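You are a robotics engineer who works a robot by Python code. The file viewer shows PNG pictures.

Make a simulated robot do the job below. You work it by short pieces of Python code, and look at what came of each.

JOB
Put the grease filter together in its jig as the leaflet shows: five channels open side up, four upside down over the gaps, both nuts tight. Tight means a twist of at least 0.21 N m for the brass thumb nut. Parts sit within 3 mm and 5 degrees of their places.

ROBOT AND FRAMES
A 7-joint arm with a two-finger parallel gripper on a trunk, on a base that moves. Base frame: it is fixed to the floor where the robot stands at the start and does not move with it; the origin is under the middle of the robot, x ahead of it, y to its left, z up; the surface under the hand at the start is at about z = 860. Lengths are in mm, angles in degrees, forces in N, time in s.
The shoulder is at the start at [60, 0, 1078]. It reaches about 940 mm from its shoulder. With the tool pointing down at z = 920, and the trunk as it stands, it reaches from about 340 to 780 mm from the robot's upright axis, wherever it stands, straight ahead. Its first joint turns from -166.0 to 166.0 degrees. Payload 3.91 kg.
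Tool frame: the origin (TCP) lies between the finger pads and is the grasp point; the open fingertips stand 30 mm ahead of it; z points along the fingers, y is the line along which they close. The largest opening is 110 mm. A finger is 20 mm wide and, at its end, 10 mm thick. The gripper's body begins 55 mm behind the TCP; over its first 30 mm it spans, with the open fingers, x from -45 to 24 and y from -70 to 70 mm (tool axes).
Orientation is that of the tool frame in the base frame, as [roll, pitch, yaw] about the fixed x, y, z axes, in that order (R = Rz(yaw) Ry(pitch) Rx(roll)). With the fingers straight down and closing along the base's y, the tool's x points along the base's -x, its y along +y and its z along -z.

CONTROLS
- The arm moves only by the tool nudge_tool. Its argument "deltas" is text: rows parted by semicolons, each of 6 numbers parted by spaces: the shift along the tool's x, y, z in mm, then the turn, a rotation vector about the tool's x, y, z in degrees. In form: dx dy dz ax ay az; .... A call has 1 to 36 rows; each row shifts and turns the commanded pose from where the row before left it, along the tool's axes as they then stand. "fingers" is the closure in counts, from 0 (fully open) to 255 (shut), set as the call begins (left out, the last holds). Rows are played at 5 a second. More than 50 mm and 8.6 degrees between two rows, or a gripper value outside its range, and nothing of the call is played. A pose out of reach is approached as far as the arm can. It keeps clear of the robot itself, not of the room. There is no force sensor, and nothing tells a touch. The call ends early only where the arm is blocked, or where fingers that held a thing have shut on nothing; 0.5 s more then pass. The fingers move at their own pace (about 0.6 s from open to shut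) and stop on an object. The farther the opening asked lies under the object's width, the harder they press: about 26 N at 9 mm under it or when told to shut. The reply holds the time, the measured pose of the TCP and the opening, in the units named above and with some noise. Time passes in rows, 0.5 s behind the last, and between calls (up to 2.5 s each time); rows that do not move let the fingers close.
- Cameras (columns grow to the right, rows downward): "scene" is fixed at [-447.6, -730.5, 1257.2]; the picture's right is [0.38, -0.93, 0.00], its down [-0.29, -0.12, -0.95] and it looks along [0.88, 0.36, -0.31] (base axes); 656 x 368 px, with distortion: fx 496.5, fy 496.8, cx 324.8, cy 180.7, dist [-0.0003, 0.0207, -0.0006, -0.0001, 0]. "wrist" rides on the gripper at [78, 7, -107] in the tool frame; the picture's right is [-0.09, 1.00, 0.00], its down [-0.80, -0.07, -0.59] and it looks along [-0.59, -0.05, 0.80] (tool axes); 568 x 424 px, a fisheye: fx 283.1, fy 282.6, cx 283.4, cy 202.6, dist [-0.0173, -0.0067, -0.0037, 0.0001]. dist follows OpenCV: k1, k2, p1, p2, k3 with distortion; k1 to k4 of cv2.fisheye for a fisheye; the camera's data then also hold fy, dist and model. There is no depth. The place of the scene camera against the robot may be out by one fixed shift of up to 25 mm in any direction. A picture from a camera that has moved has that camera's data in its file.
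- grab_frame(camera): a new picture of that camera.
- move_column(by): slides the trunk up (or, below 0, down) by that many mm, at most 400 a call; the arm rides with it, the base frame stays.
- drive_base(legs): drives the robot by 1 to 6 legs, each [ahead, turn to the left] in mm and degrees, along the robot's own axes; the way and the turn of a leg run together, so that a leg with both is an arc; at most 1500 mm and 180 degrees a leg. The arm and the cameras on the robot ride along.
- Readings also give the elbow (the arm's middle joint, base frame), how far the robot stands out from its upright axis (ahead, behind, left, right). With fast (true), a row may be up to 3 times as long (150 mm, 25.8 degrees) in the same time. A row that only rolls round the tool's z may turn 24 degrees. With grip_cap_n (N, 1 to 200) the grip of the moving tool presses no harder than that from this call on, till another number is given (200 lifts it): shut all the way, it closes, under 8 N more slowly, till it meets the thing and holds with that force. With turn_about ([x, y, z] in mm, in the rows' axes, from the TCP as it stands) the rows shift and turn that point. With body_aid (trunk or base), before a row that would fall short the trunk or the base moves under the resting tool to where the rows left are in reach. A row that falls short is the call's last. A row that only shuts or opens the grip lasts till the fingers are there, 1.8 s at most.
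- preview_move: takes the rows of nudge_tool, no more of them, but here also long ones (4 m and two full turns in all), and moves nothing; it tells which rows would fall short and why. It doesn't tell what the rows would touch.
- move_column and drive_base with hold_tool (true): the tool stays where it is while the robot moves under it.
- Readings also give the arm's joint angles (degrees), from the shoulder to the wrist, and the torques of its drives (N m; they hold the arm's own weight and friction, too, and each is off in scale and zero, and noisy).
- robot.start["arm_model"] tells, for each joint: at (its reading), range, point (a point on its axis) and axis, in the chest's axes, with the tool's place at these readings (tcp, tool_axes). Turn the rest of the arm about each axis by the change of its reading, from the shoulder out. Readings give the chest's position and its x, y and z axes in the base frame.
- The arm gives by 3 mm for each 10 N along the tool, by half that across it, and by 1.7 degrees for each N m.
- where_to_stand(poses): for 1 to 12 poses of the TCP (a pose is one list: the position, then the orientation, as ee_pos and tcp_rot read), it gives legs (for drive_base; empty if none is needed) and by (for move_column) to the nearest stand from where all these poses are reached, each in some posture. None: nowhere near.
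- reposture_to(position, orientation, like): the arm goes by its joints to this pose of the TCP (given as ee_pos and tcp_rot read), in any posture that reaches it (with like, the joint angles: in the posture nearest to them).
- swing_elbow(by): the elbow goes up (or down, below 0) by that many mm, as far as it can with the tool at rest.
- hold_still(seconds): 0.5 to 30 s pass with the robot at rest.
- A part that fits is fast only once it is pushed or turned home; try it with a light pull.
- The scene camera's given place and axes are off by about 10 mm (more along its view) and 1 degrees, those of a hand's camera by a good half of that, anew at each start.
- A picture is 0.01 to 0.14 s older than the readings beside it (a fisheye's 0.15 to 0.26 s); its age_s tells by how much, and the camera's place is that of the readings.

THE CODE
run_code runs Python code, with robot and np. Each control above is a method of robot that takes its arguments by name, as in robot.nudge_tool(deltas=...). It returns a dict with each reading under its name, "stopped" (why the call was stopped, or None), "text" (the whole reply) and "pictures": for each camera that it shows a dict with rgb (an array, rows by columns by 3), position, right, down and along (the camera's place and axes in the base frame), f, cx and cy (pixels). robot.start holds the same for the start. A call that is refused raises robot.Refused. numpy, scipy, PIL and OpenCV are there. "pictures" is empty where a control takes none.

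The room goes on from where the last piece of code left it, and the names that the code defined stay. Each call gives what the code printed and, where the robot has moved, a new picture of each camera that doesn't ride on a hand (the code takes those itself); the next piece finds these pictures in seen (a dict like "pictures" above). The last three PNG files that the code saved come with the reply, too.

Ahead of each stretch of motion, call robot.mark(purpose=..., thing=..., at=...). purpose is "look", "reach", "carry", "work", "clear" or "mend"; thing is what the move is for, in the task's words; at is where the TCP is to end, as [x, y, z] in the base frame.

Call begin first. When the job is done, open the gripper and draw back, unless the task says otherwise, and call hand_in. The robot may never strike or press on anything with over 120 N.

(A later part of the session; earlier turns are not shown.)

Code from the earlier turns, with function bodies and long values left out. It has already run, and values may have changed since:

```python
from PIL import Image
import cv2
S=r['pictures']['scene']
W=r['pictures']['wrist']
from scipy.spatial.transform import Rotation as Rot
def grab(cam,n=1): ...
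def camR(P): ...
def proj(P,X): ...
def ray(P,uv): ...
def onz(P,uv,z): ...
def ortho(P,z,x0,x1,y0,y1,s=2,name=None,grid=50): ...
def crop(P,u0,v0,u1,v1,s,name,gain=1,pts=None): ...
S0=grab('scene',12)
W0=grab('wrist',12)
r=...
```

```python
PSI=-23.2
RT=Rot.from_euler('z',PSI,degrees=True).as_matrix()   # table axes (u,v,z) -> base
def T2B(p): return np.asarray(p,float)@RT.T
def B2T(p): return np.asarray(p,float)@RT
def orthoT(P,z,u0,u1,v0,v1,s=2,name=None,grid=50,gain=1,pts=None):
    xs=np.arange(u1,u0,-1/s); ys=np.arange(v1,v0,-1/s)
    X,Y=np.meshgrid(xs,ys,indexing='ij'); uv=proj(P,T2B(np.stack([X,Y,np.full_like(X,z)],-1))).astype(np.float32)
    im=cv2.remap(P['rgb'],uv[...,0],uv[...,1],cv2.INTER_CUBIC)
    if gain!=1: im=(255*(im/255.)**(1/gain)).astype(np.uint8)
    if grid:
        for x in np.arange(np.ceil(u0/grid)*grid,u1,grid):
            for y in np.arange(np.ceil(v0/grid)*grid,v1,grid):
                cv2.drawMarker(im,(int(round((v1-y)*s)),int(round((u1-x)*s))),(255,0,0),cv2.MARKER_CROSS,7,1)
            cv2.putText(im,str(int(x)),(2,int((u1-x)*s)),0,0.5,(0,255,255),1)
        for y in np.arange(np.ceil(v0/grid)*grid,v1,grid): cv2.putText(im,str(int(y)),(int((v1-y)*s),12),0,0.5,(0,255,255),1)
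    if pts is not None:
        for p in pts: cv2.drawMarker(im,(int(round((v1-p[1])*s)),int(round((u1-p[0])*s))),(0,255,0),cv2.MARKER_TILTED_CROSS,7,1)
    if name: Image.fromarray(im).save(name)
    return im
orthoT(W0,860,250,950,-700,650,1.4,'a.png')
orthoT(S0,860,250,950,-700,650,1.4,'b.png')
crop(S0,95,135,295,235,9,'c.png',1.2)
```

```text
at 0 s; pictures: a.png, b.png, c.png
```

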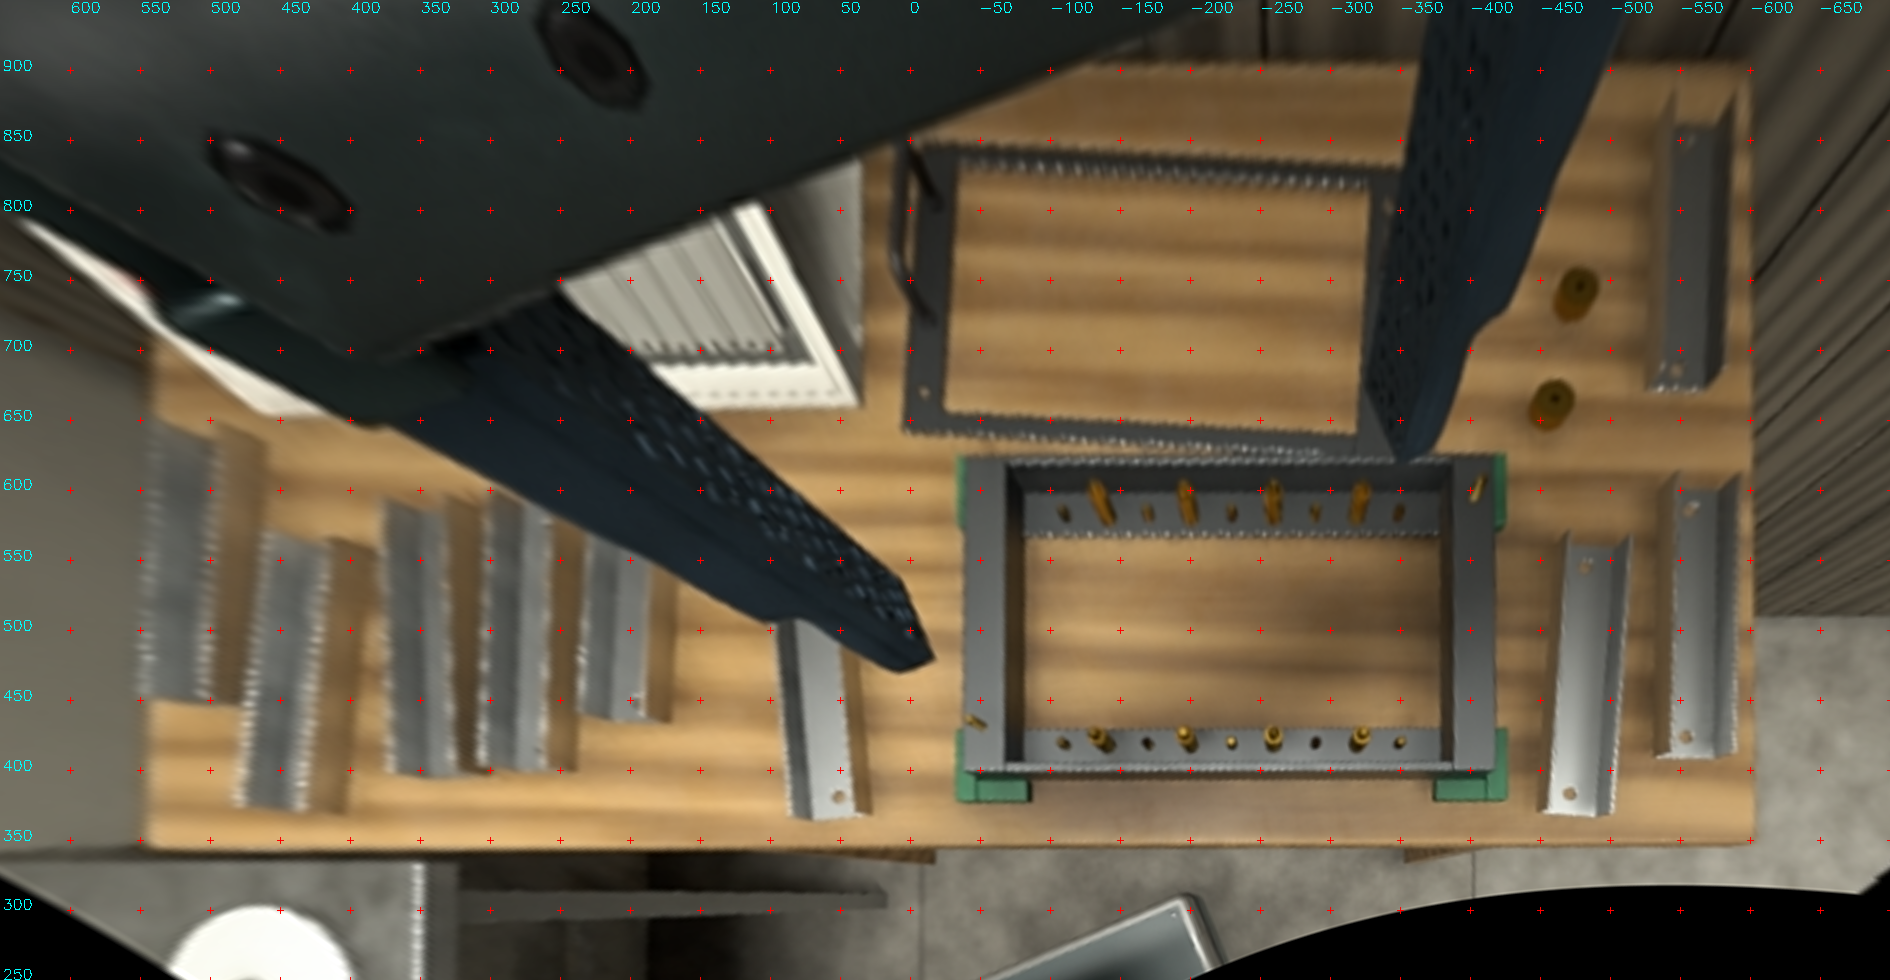

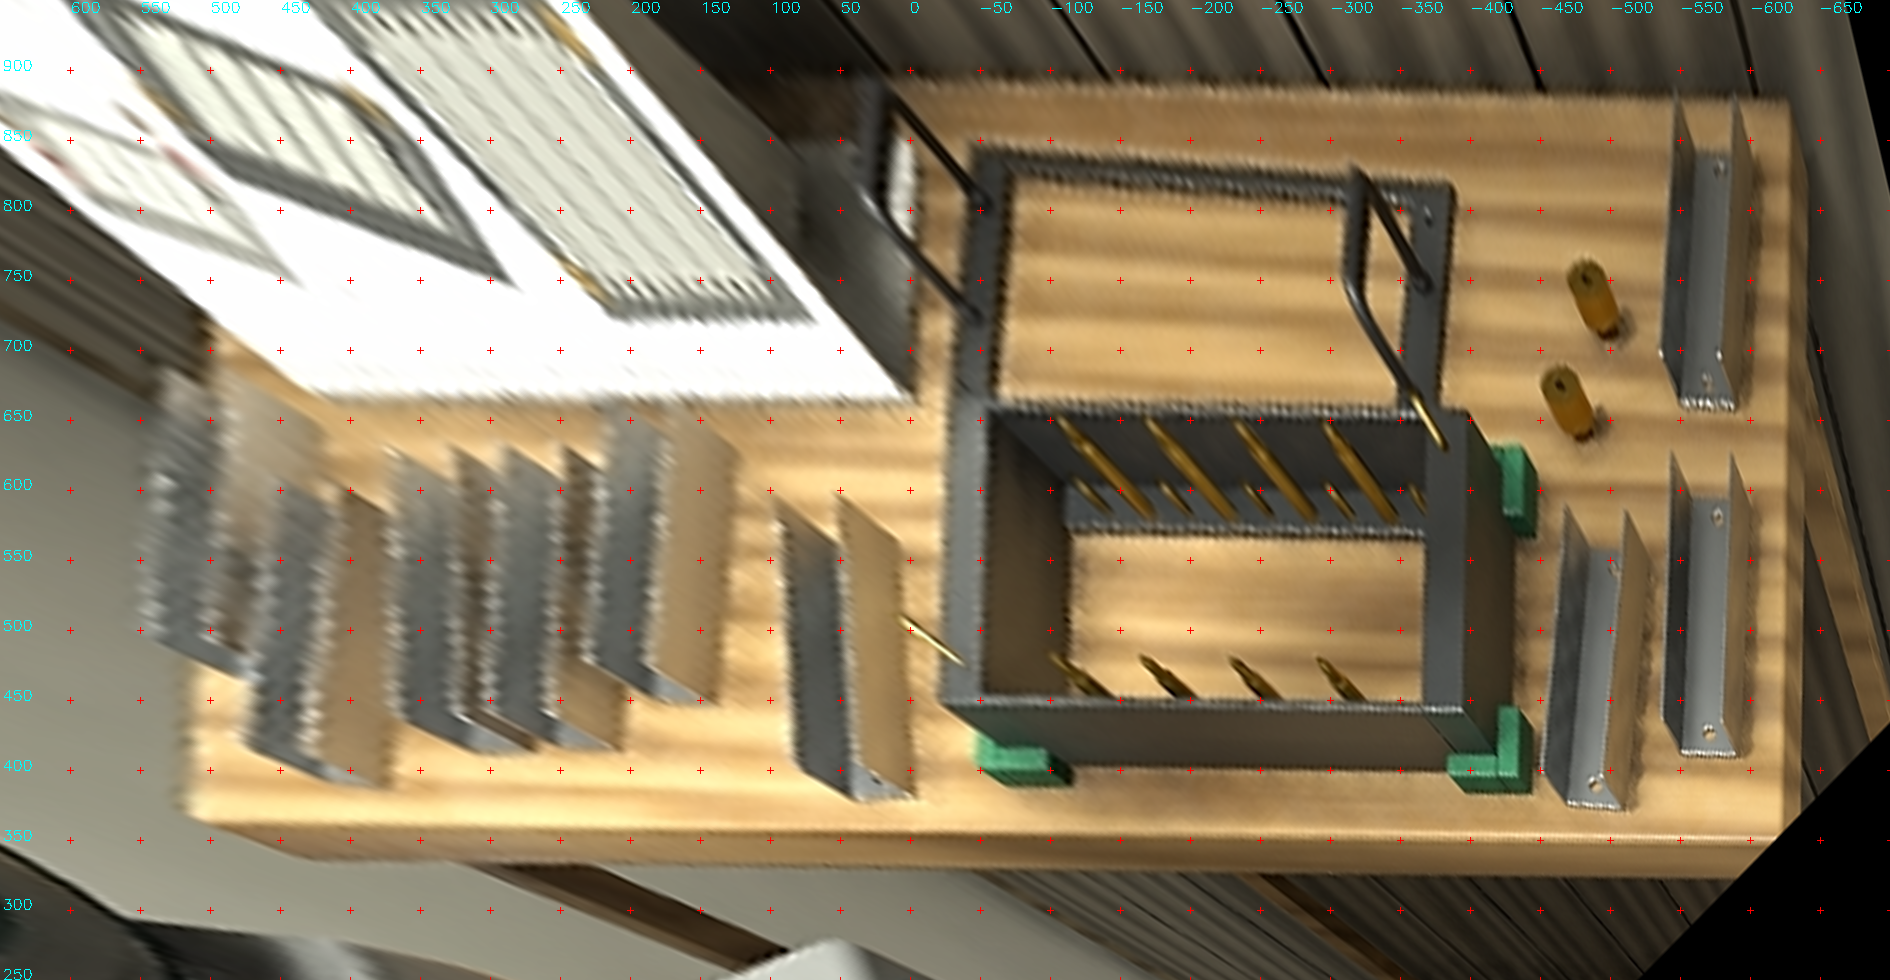

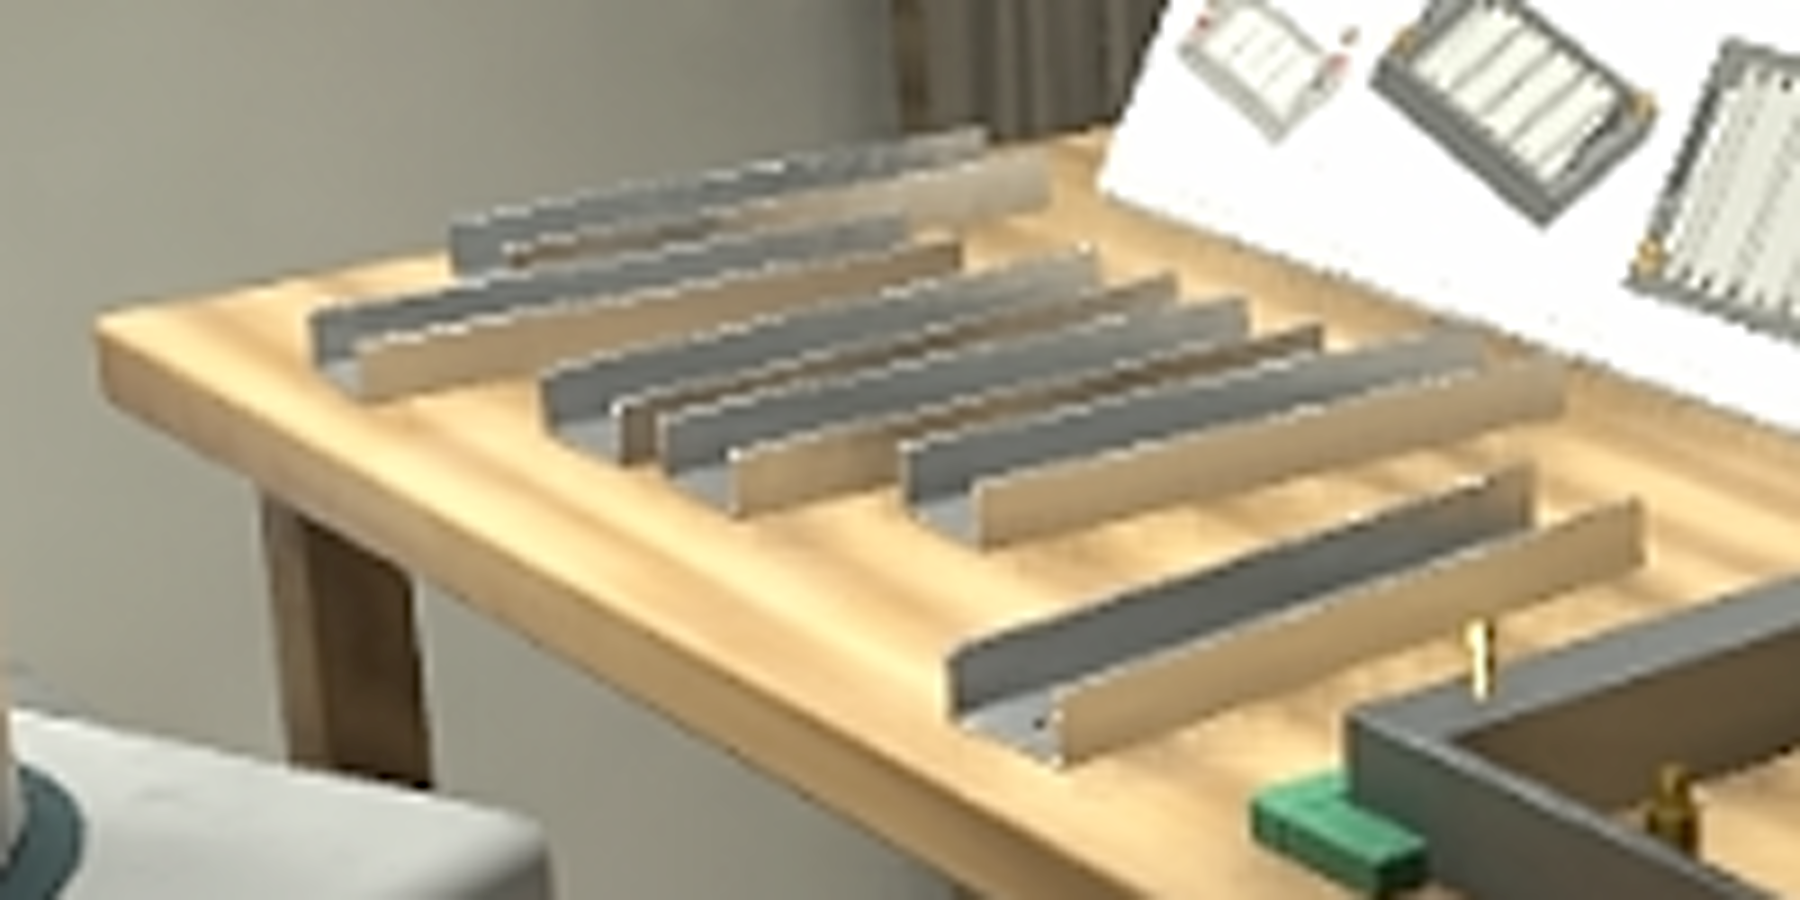

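```python
from scipy.spatial.transform import Slerp
from scipy.ndimage import gaussian_filter1d
from scipy.optimize import least_squares
AM=robot.start['arm_model']; Q0=np.array(AM['at']); QR=np.array(AM['range'])
def fk(q,allp=False):
    R=np.eye(3); t=np.zeros(3); pts=[]
    for i in range(7):
        a=np.array(AM['axis'][i]); a=a/np.linalg.norm(a); p=np.array(AM['point'][i])
        pts.append(R@p+t)
        Ri=Rot.from_rotvec(a*np.radians(q[i]-Q0[i])).as_matrix()
        t=R@(p-Ri@p)+t; R=R@Ri
    out=(R@np.array(AM['tcp'])+t, R@np.array(AM['tool_axes']).T)
    return out+(np.array(pts),) if allp else out
RD=np.diag([-1.,1,-1])
def Rz(a): return Rot.from_euler('z',a,degrees=True).as_matrix()
def Ry(a): return Rot.from_euler('y',a,degrees=True).as_matrix()
def Rx(a): return Rot.from_euler('x',a,degrees=True).as_matrix()
def ori(yaw=0,tilt=0,roll=0): # table frame; tilt: fingers swing from down toward +u
    return Rz(yaw)@Ry(-tilt)@RD@Rz(roll)
CMD=[B2T([264.3,-369.0,1171.9]),RT.T@RD]
def mkpath(wps,start=None,blend=18,vmax=44,wmax=8.2,acc=16):
    # wps: (pos,R[,speed mm/row on the way to it]); returns poses per row
    p0,R0=start or CMD
    ps=[np.array(p0,float)];qs=[Rot.from_matrix(R0).as_quat()];vs=[vmax]
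    k=vmax/wmax
    for w in wps:
        p1=np.array(w[0],float);R1=w[1];v=w[2] if len(w)>2 else vmax
        rv=Rot.from_matrix(R0.T@R1).as_rotvec(); L=max(np.linalg.norm(p1-p0),np.degrees(np.linalg.norm(rv))*k); n=max(2,int(L*2))
        for i in range(1,n+1):
            ps.append(p0+(p1-p0)*i/n); q=Rot.from_matrix(R0@Rot.from_rotvec(rv*i/n).as_matrix()).as_quat()
            qs.append(q if q@qs[-1]>0 else -q); vs.append(v)
        p0,R0=p1,R1
    A=np.c_[np.array(ps),np.array(qs)]; vs=np.array(vs,float); vs[0]=vs[1]
    if blend and len(wps)>1:
        m=min(len(A)-1,int(blend*2*3)); B=np.r_[2*A[0]-A[m:0:-1],A,2*A[-1]-A[-2:-m-2:-1]]
        B=gaussian_filter1d(B,blend*2,axis=0,radius=m)[m:m+len(A)]; B[0]=A[0];B[-1]=A[-1];A=B
    Rs=Rot.from_quat(A[:,3:])
    ds=np.maximum(np.linalg.norm(np.diff(A[:,:3],axis=0),axis=1),np.degrees((Rs[:-1].inv()*Rs[1:]).magnitude())*k)+1e-9
    v=vs.copy(); v[0]=v[-1]=min(3,v.min())
    for i in range(1,len(v)): v[i]=min(v[i],np.sqrt(v[i-1]**2+2*acc*ds[i-1]))
    for i in range(len(v)-2,-1,-1): v[i]=min(v[i],np.sqrt(v[i+1]**2+2*acc*ds[i]))
    t=np.r_[0,np.cumsum(2*ds/(v[1:]+v[:-1]))]; n=int(np.ceil(t[-1])); tt=np.minimum(np.arange(1,n+1)*t[-1]/n,t[-1])
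    P=np.stack([np.interp(tt,t,A[:,j]) for j in range(3)],1); RR=Slerp(t,Rs)(tt).as_matrix()
    return list(zip(P,RR))
def torows(poses,start=None):
    p,R=start or CMD; rows=[]
    for p1,R1 in poses:
        d=np.round(R.T@(p1-p),2); a=np.round(Rot.from_matrix(R.T@R1).as_rotvec(degrees=True),3)
        rows.append(' '.join('%g'%(x+0.) for x in np.r_[d,a])); p=p+R@d; R=R@Rot.from_rotvec(a,degrees=True).as_matrix()
    return '; '.join(rows),[p,R]
def meas(r): return B2T(r['ee_pos']),RT.T@Rot.from_euler('xyz',r['tcp_rot'],degrees=True).as_matrix()
LOG=[]; LAST=robot.start
def report(r):
    global LAST; LAST=r
    p,R=meas(r); LOG.append((CMD[0].copy(),CMD[1].copy(),p,R,r['width'],r['joint angles'],r['joint torques']))
    print('t',r['clock'],'stop',r['stopped'],'pos',p.round(1),'err',(p-CMD[0]).round(1),'rot err',Rot.from_matrix(R@CMD[1].T).as_rotvec(degrees=True).round(2),'w',r['width'],'\n   q',r['joint angles'],'tau',r['joint torques'])
def play(poses,**kw):
    s,end=torows(poses); r=robot.nudge_tool(deltas=s,**kw); CMD[:]=end; report(r)
    if r['stopped']: print(r['text']); raise RuntimeError('stopped')
    return r
def go(wps,blend=18,vmax=44,**kw): return play(mkpath(wps,blend=blend,vmax=vmax),**kw)
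def prev(wps,start=None):
    s,_=torows([(np.array(w[0],float),w[1]) for w in wps]); r=robot.preview_move(deltas=s); print(r['text']); return r
def cnt(w): return int(round(255*(1-w/110)))
def follow(poses,q,stand=(0,0,-PSI,1078)):
    out=[];Rc=Rz(stand[2]);c=np.array([stand[0],stand[1],stand[3]]);q=np.array(q,float)
    for p,R in poses:
        pt=Rc.T@(p-c);Rt=Rc.T@R
        def e(q):
            a,b=fk(q); return np.r_[a-pt,4*Rot.from_matrix(b@Rt.T).as_rotvec(degrees=True)]
        for it in range(4):
            e0=e(q);J=np.stack([(e(q+np.eye(7)[j]*.01)-e0)/.01 for j in range(7)],1)
            q=q-J.T@np.linalg.solve(J@J.T+.01*np.eye(6),e0)
        out.append(q.copy())
    return np.array(out)
np.set_printoptions(suppress=True,linewidth=160)
for v,al,sg in[(-475,25,1),(-475,25,-1),(420,12,1),(420,12,-1)]:
    w=[((485,-229,960),ori()),((420,(v-229)/2,1000),ori(0,30,90*sg)),((372,v,885),ori(0,90-al,180*sg)),((340,v,1000),ori(0,90,90*sg)),((310,v,860),ori(0,90+al,0)),((330,v,930),ori(0,50,0)),((385,v,900),ori())]
    qs=follow(mkpath(w),Q0); print(v,al,sg,'\n',qs.min(0).round(),qs.max(0).round(),qs[-1].round())
    prev(w)
```

```text
-475 25 1 
 [   9.   12.  -94.   83.   11.   53. -143.] [ 79.  90. -32. 112. 147. 136.  29.] [  40.   90.  -94.   83.   90.   94. -100.]
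every row is in reach
-475 25 -1 
 [   9.   12.  -60.   83.   11.   29. -328.] [118.  80.  16. 116.  95.  98. -63.] [ 60.  52. -32.  83.  31.  54. -77.]
would fall short: row 3, 4, 5, 6 (row 3: the arm would meet the robot's body; short by 52.0 mm and 29.0 degrees; another posture of the arm reaches the last pose; with body_aid the robot looks for a place from which the rows are in reach)
420 12 1 
 [ -59.    6.  -70.  103.   11. -102. -100.] [ 17.  69.  39. 151. 142.  71. 166.] [   1.   45.   39.  103.  142.  -46. -100.]
would fall short: row 3, 4 (row 3: joint 4 at its end (1 is at the shoulder); short by 333.0 mm and 95.0 degrees; another posture of the arm reaches the last pose; with body_aid the robot looks for a place from which the rows are in reach)
420 12 -1 
 [-130.    7.  -94.  103.   -5.   -6.  -81.] [ 17. 152. -46. 147.  89.  82.  70.] [-75.  79. -84. 103.  80.  82.  -3.]
every row is in reach
at 0 s; pictures: scene
```

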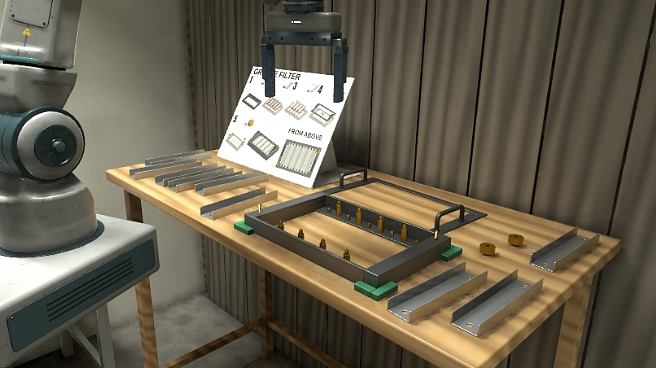

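```python
VIEWS={}
def snap(name,n=6,show=None,s=3):
    P=grab('wrist',n); P['tp'],P['tR']=meas(LAST); P['cp'],P['cR']=CMD[0].copy(),CMD[1].copy(); P['w']=LAST['width']; P['q']=LAST['joint angles']; VIEWS[name]=P
    if show: crop(P,0,0,568,424,s,show,1.2)
    return P
snap('v0')
robot.mark(purpose='reach',thing='first channel',at=T2B([445,35,895]).round().tolist())
r=go([((425,-150,1020),ori(12))],fingers=cnt(70))
print(r['text'],r['pictures'].keys())
P=snap('v1',show='a.png'); print(P['position'],P['age_s'])
```

```text
t 1.9 stop None pos [ 423.  -152.4 1020.2] err [-2.  -2.4  0.2] rot err [-0.08 -0.12 -0.1 ] w 69.9 
   q [3.1, 21.3, -53.9, 119.4, 22.4, 49.9, -58.6] tau [0.28, -9.3, -1.8, -4.45, -0.11, 0.14, 0.03]
clock: 1.9
ee_pos: [328.8, -306.7, 1020.2]
tcp_rot: [-179.9, 0.1, 168.7]
width: 69.9
joint angles: [3.1, 21.3, -53.9, 119.4, 22.4, 49.9, -58.6]
joint torques: [0.28, -9.3, -1.8, -4.45, -0.11, 0.14, 0.03]
elbow: [216.7, -41.7, 1423.6]
joints allow a turn about the tool's z of: [270.0, -130.0]
trunk travel left (down, up): [-523.0, 87.0]
robot x, y, heading: [-2.8, 0.3, -0.2]
stands out: [381.0, 250.0, 258.0, 366.0]
chest position: [1.1, -0.0, 1078.0]
chest axes: [[1.0, 0.0, -0.0001], [0.0, 1.0, 0.0], [0.0001, 0.0, 1.0]] dict_keys([])
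[ 255.7 -284.  1127. ] 0.222
at 2 s; pictures: scene, a.png
```

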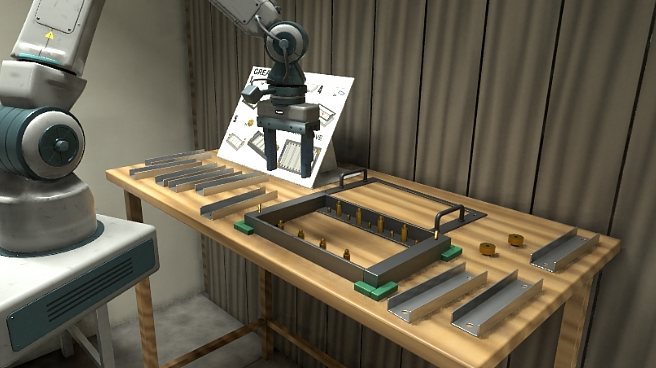

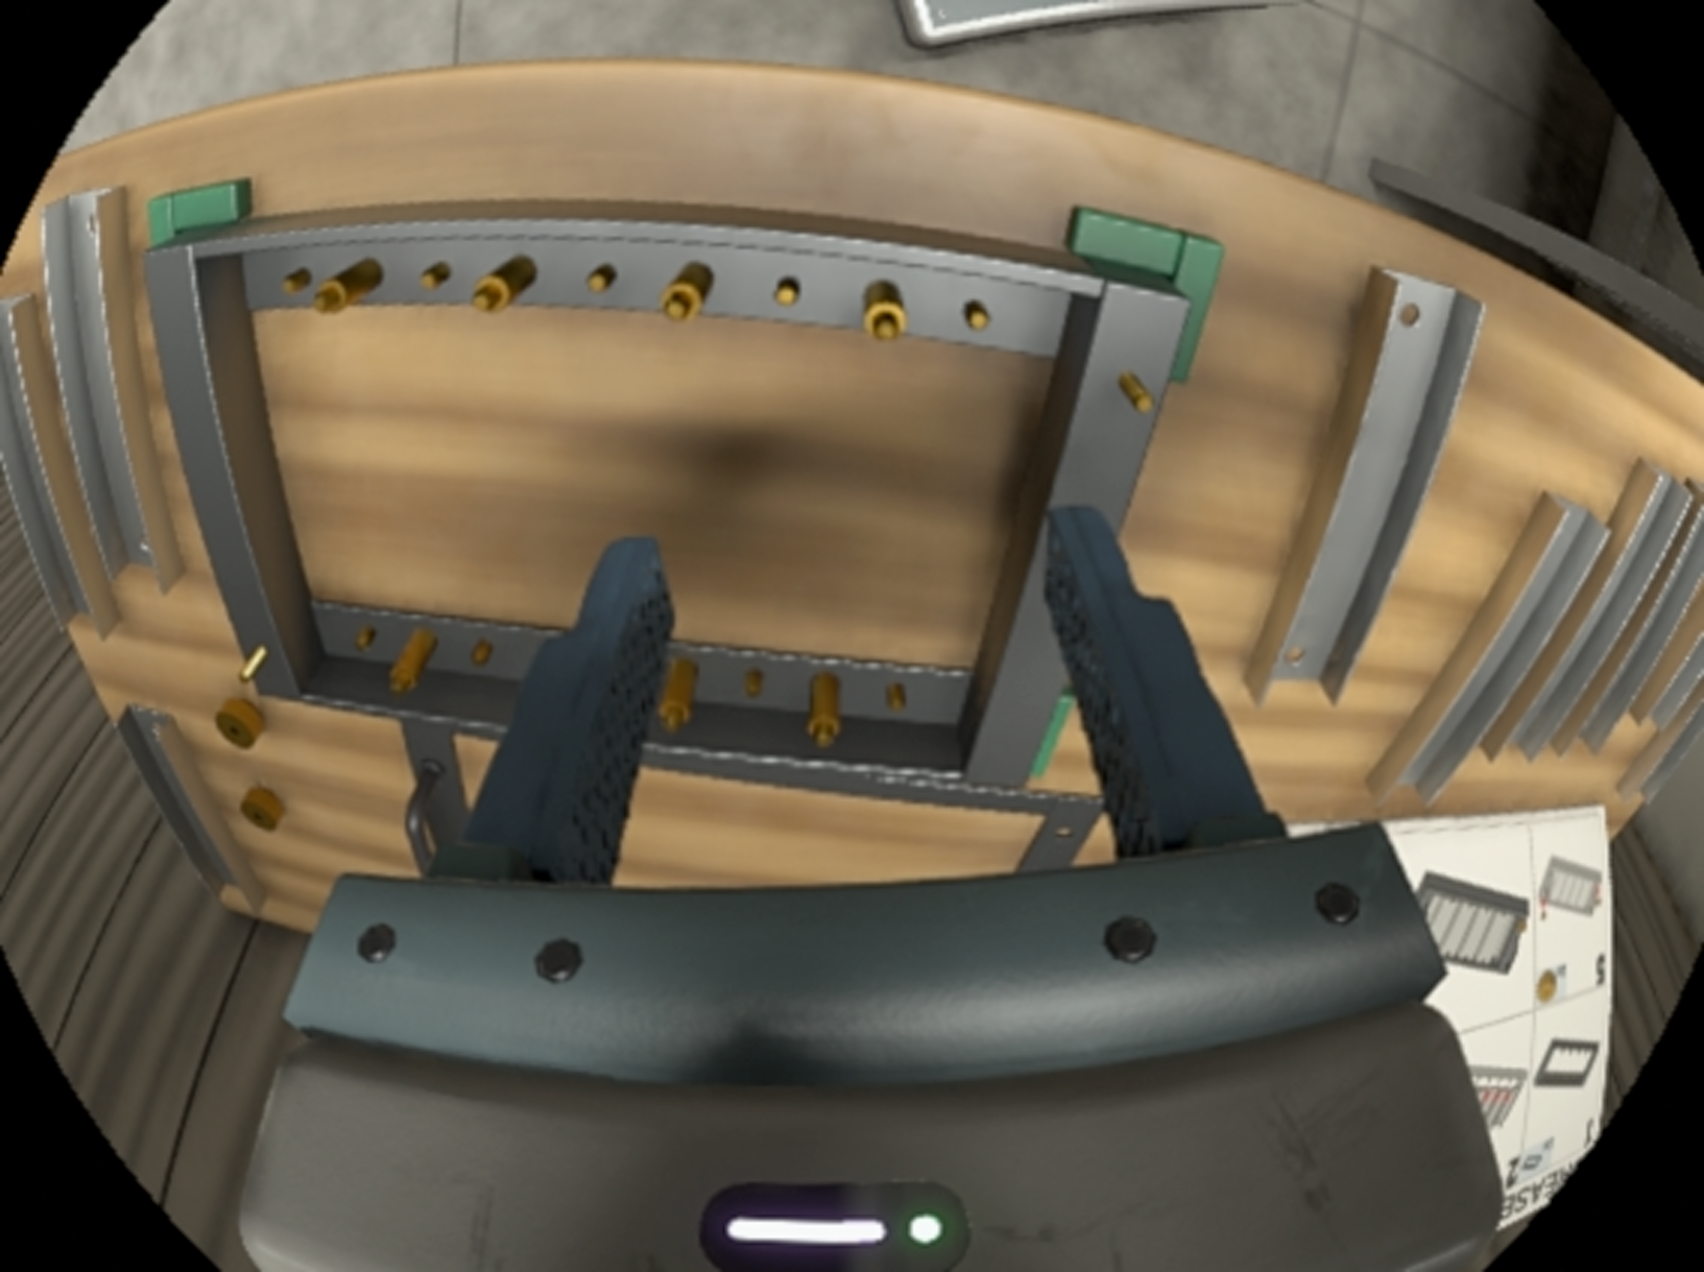

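```python
orthoT(VIEWS['v1'],861.5,330,680,-450,150,3,'a.png',grid=20,gain=1.2)
crop(VIEWS['v1'],40,50,300,260,7,'b.png',1.4)
crop(VIEWS['v1'],260,50,520,290,6,'c.png',1.4)
for k in VIEWS:
    P=VIEWS[k]; print(P['tR'].T@(B2T(P['position'])-P['tp']), (camR(P)@RT@P['tR']).round(4))
```

```text
[  78.27359682    6.8506496  -106.37566752] [[-0.0898  0.996  -0.0023]
 [-0.7997 -0.0735 -0.5959]
 [-0.5936 -0.0517  0.8031]]
[  75.94439199    7.74964482 -106.94639933] [[-0.0884  0.9961  0.0012]
 [-0.8022 -0.0705 -0.5929]
 [-0.5905 -0.0534  0.8053]]
at 2 s; pictures: a.png, b.png, c.png
```

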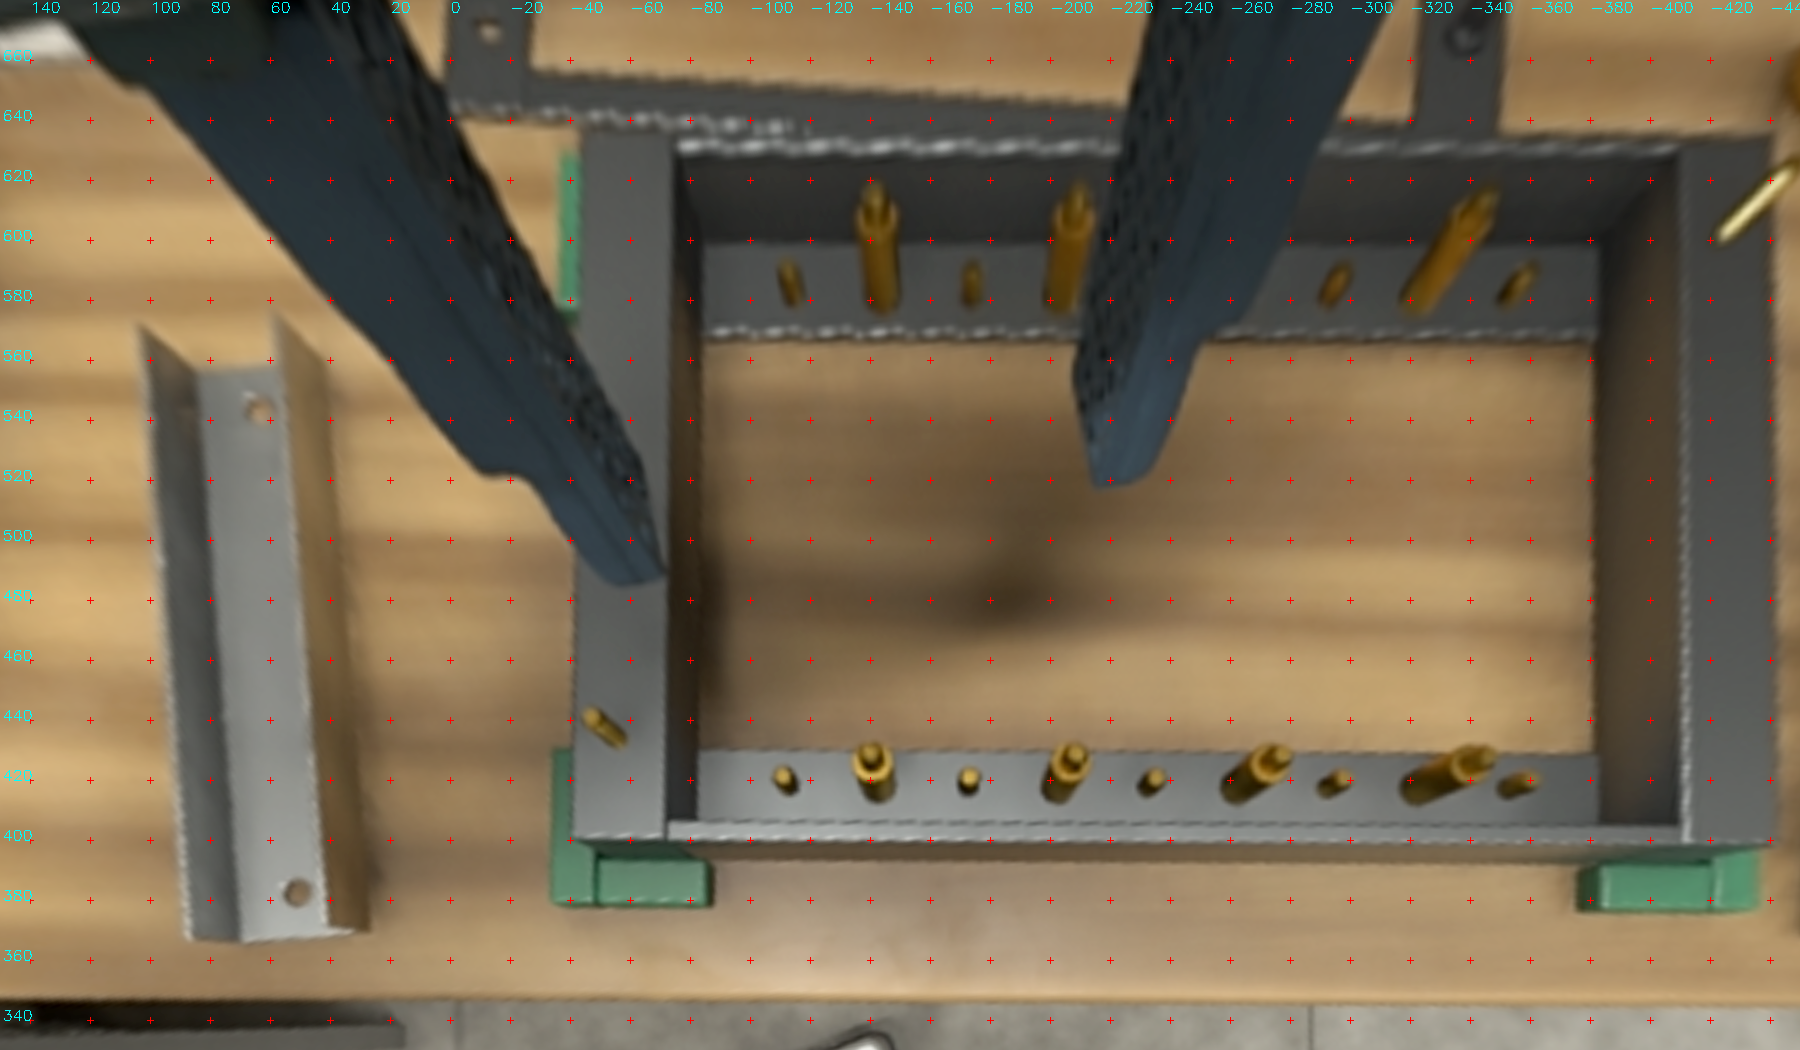

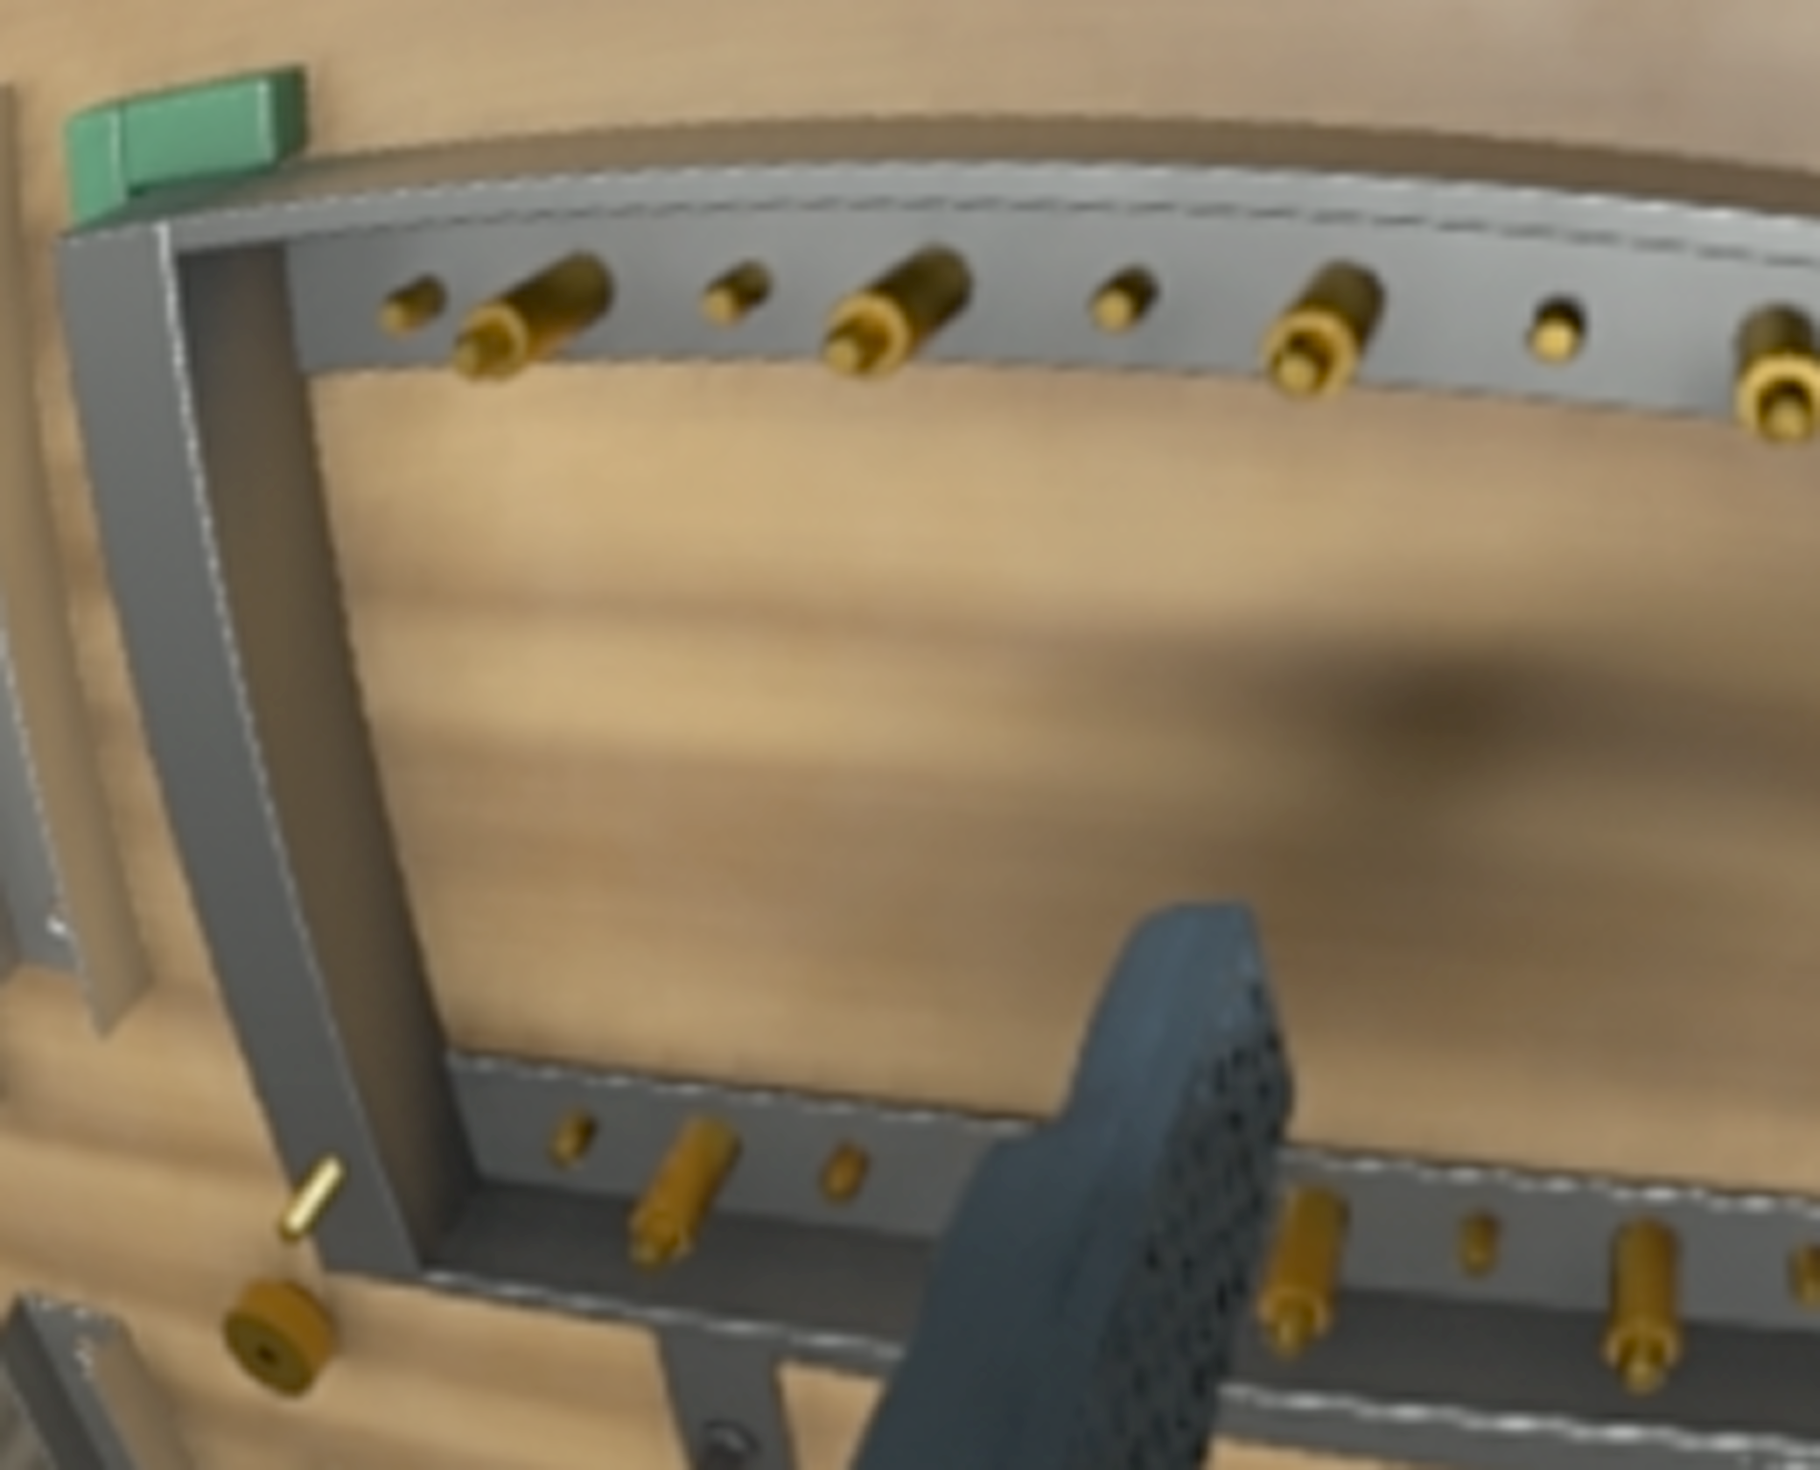

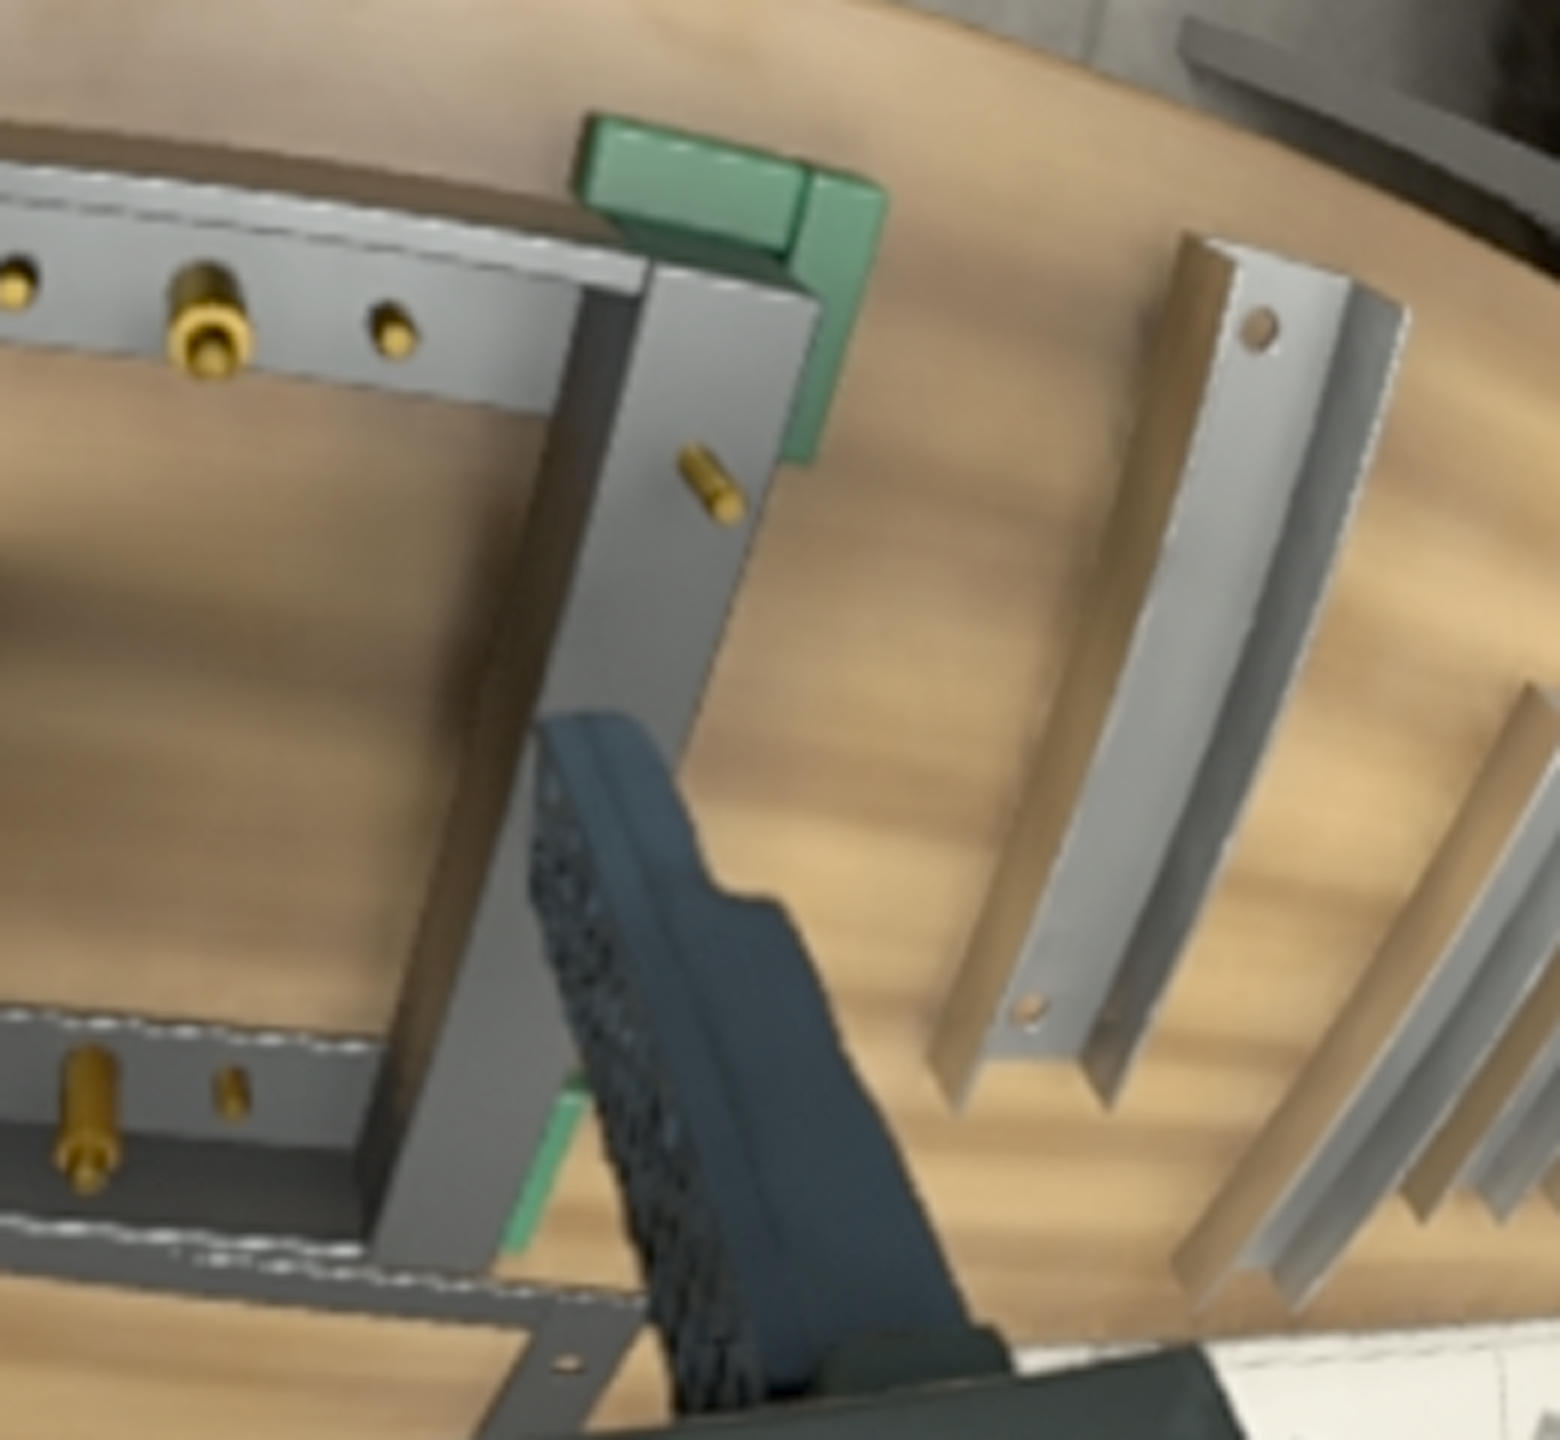

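```python
P=VIEWS['v0']; R00=RT.T@RD; p00=B2T([264.3,-368.8,1172.0])
M_p=R00.T@(B2T(P['position'])-p00); M_R=camR(P)@RT@R00   # nominal mount
def toolfromcam(P):
    R=(camR(P)@RT).T@M_R; return B2T(P['position'])-R@M_p,R
def snap(name,n=6,show=None,s=3):
    P=grab('wrist',n); P['tp'],P['tR']=toolfromcam(P); P['cp'],P['cR']=CMD[0].copy(),CMD[1].copy(); P['w']=LAST['width']; P['q']=LAST['joint angles']; VIEWS[name]=P
    print(name,'tool(cam)',P['tp'].round(2),'-cmd',(P['tp']-CMD[0]).round(2),Rot.from_matrix(P['tR']@CMD[1].T).as_rotvec(degrees=True).round(2))
    if show: crop(P,0,0,568,424,s,show,1.2)
    return P
for k,P in VIEWS.items():
    P['tp'],P['tR']=toolfromcam(P); print(k,P['tp']-P['cp'],Rot.from_matrix(P['tR']@P['cR'].T).as_rotvec(degrees=True))
r=go([((449.7,36.1,935),ori(4.6))],fingers=cnt(30))
P=snap('v2',show='a.png')
orthoT(P,861.5,330,680,-250,350,3,'b.png',grid=20,gain=1.2);
```

```text
v0 [-0.07878838  0.18382707  0.1       ] [ 0. -0. -0.]
v1 [-0.70725789 -1.00756807  0.58391218] [-0.18389548 -0.010772   -0.12040005]
t 4.0 stop None pos [446.3  36.7 934.4] err [-3.4  0.6 -0.6] rot err [-0.08 -0.21 -0.  ] w 30.0 
   q [-17.0, 28.7, -45.3, 126.7, 34.4, 37.1, -34.5] tau [-0.72, -11.02, -2.19, -3.11, -0.11, 0.16, 0.02]
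v2 tool(cam) [447.31  37.01 934.84] -cmd [-2.39  0.91 -0.16] [-0.07 -0.18 -0.  ]
at 4 s; pictures: scene, a.png, b.png
```

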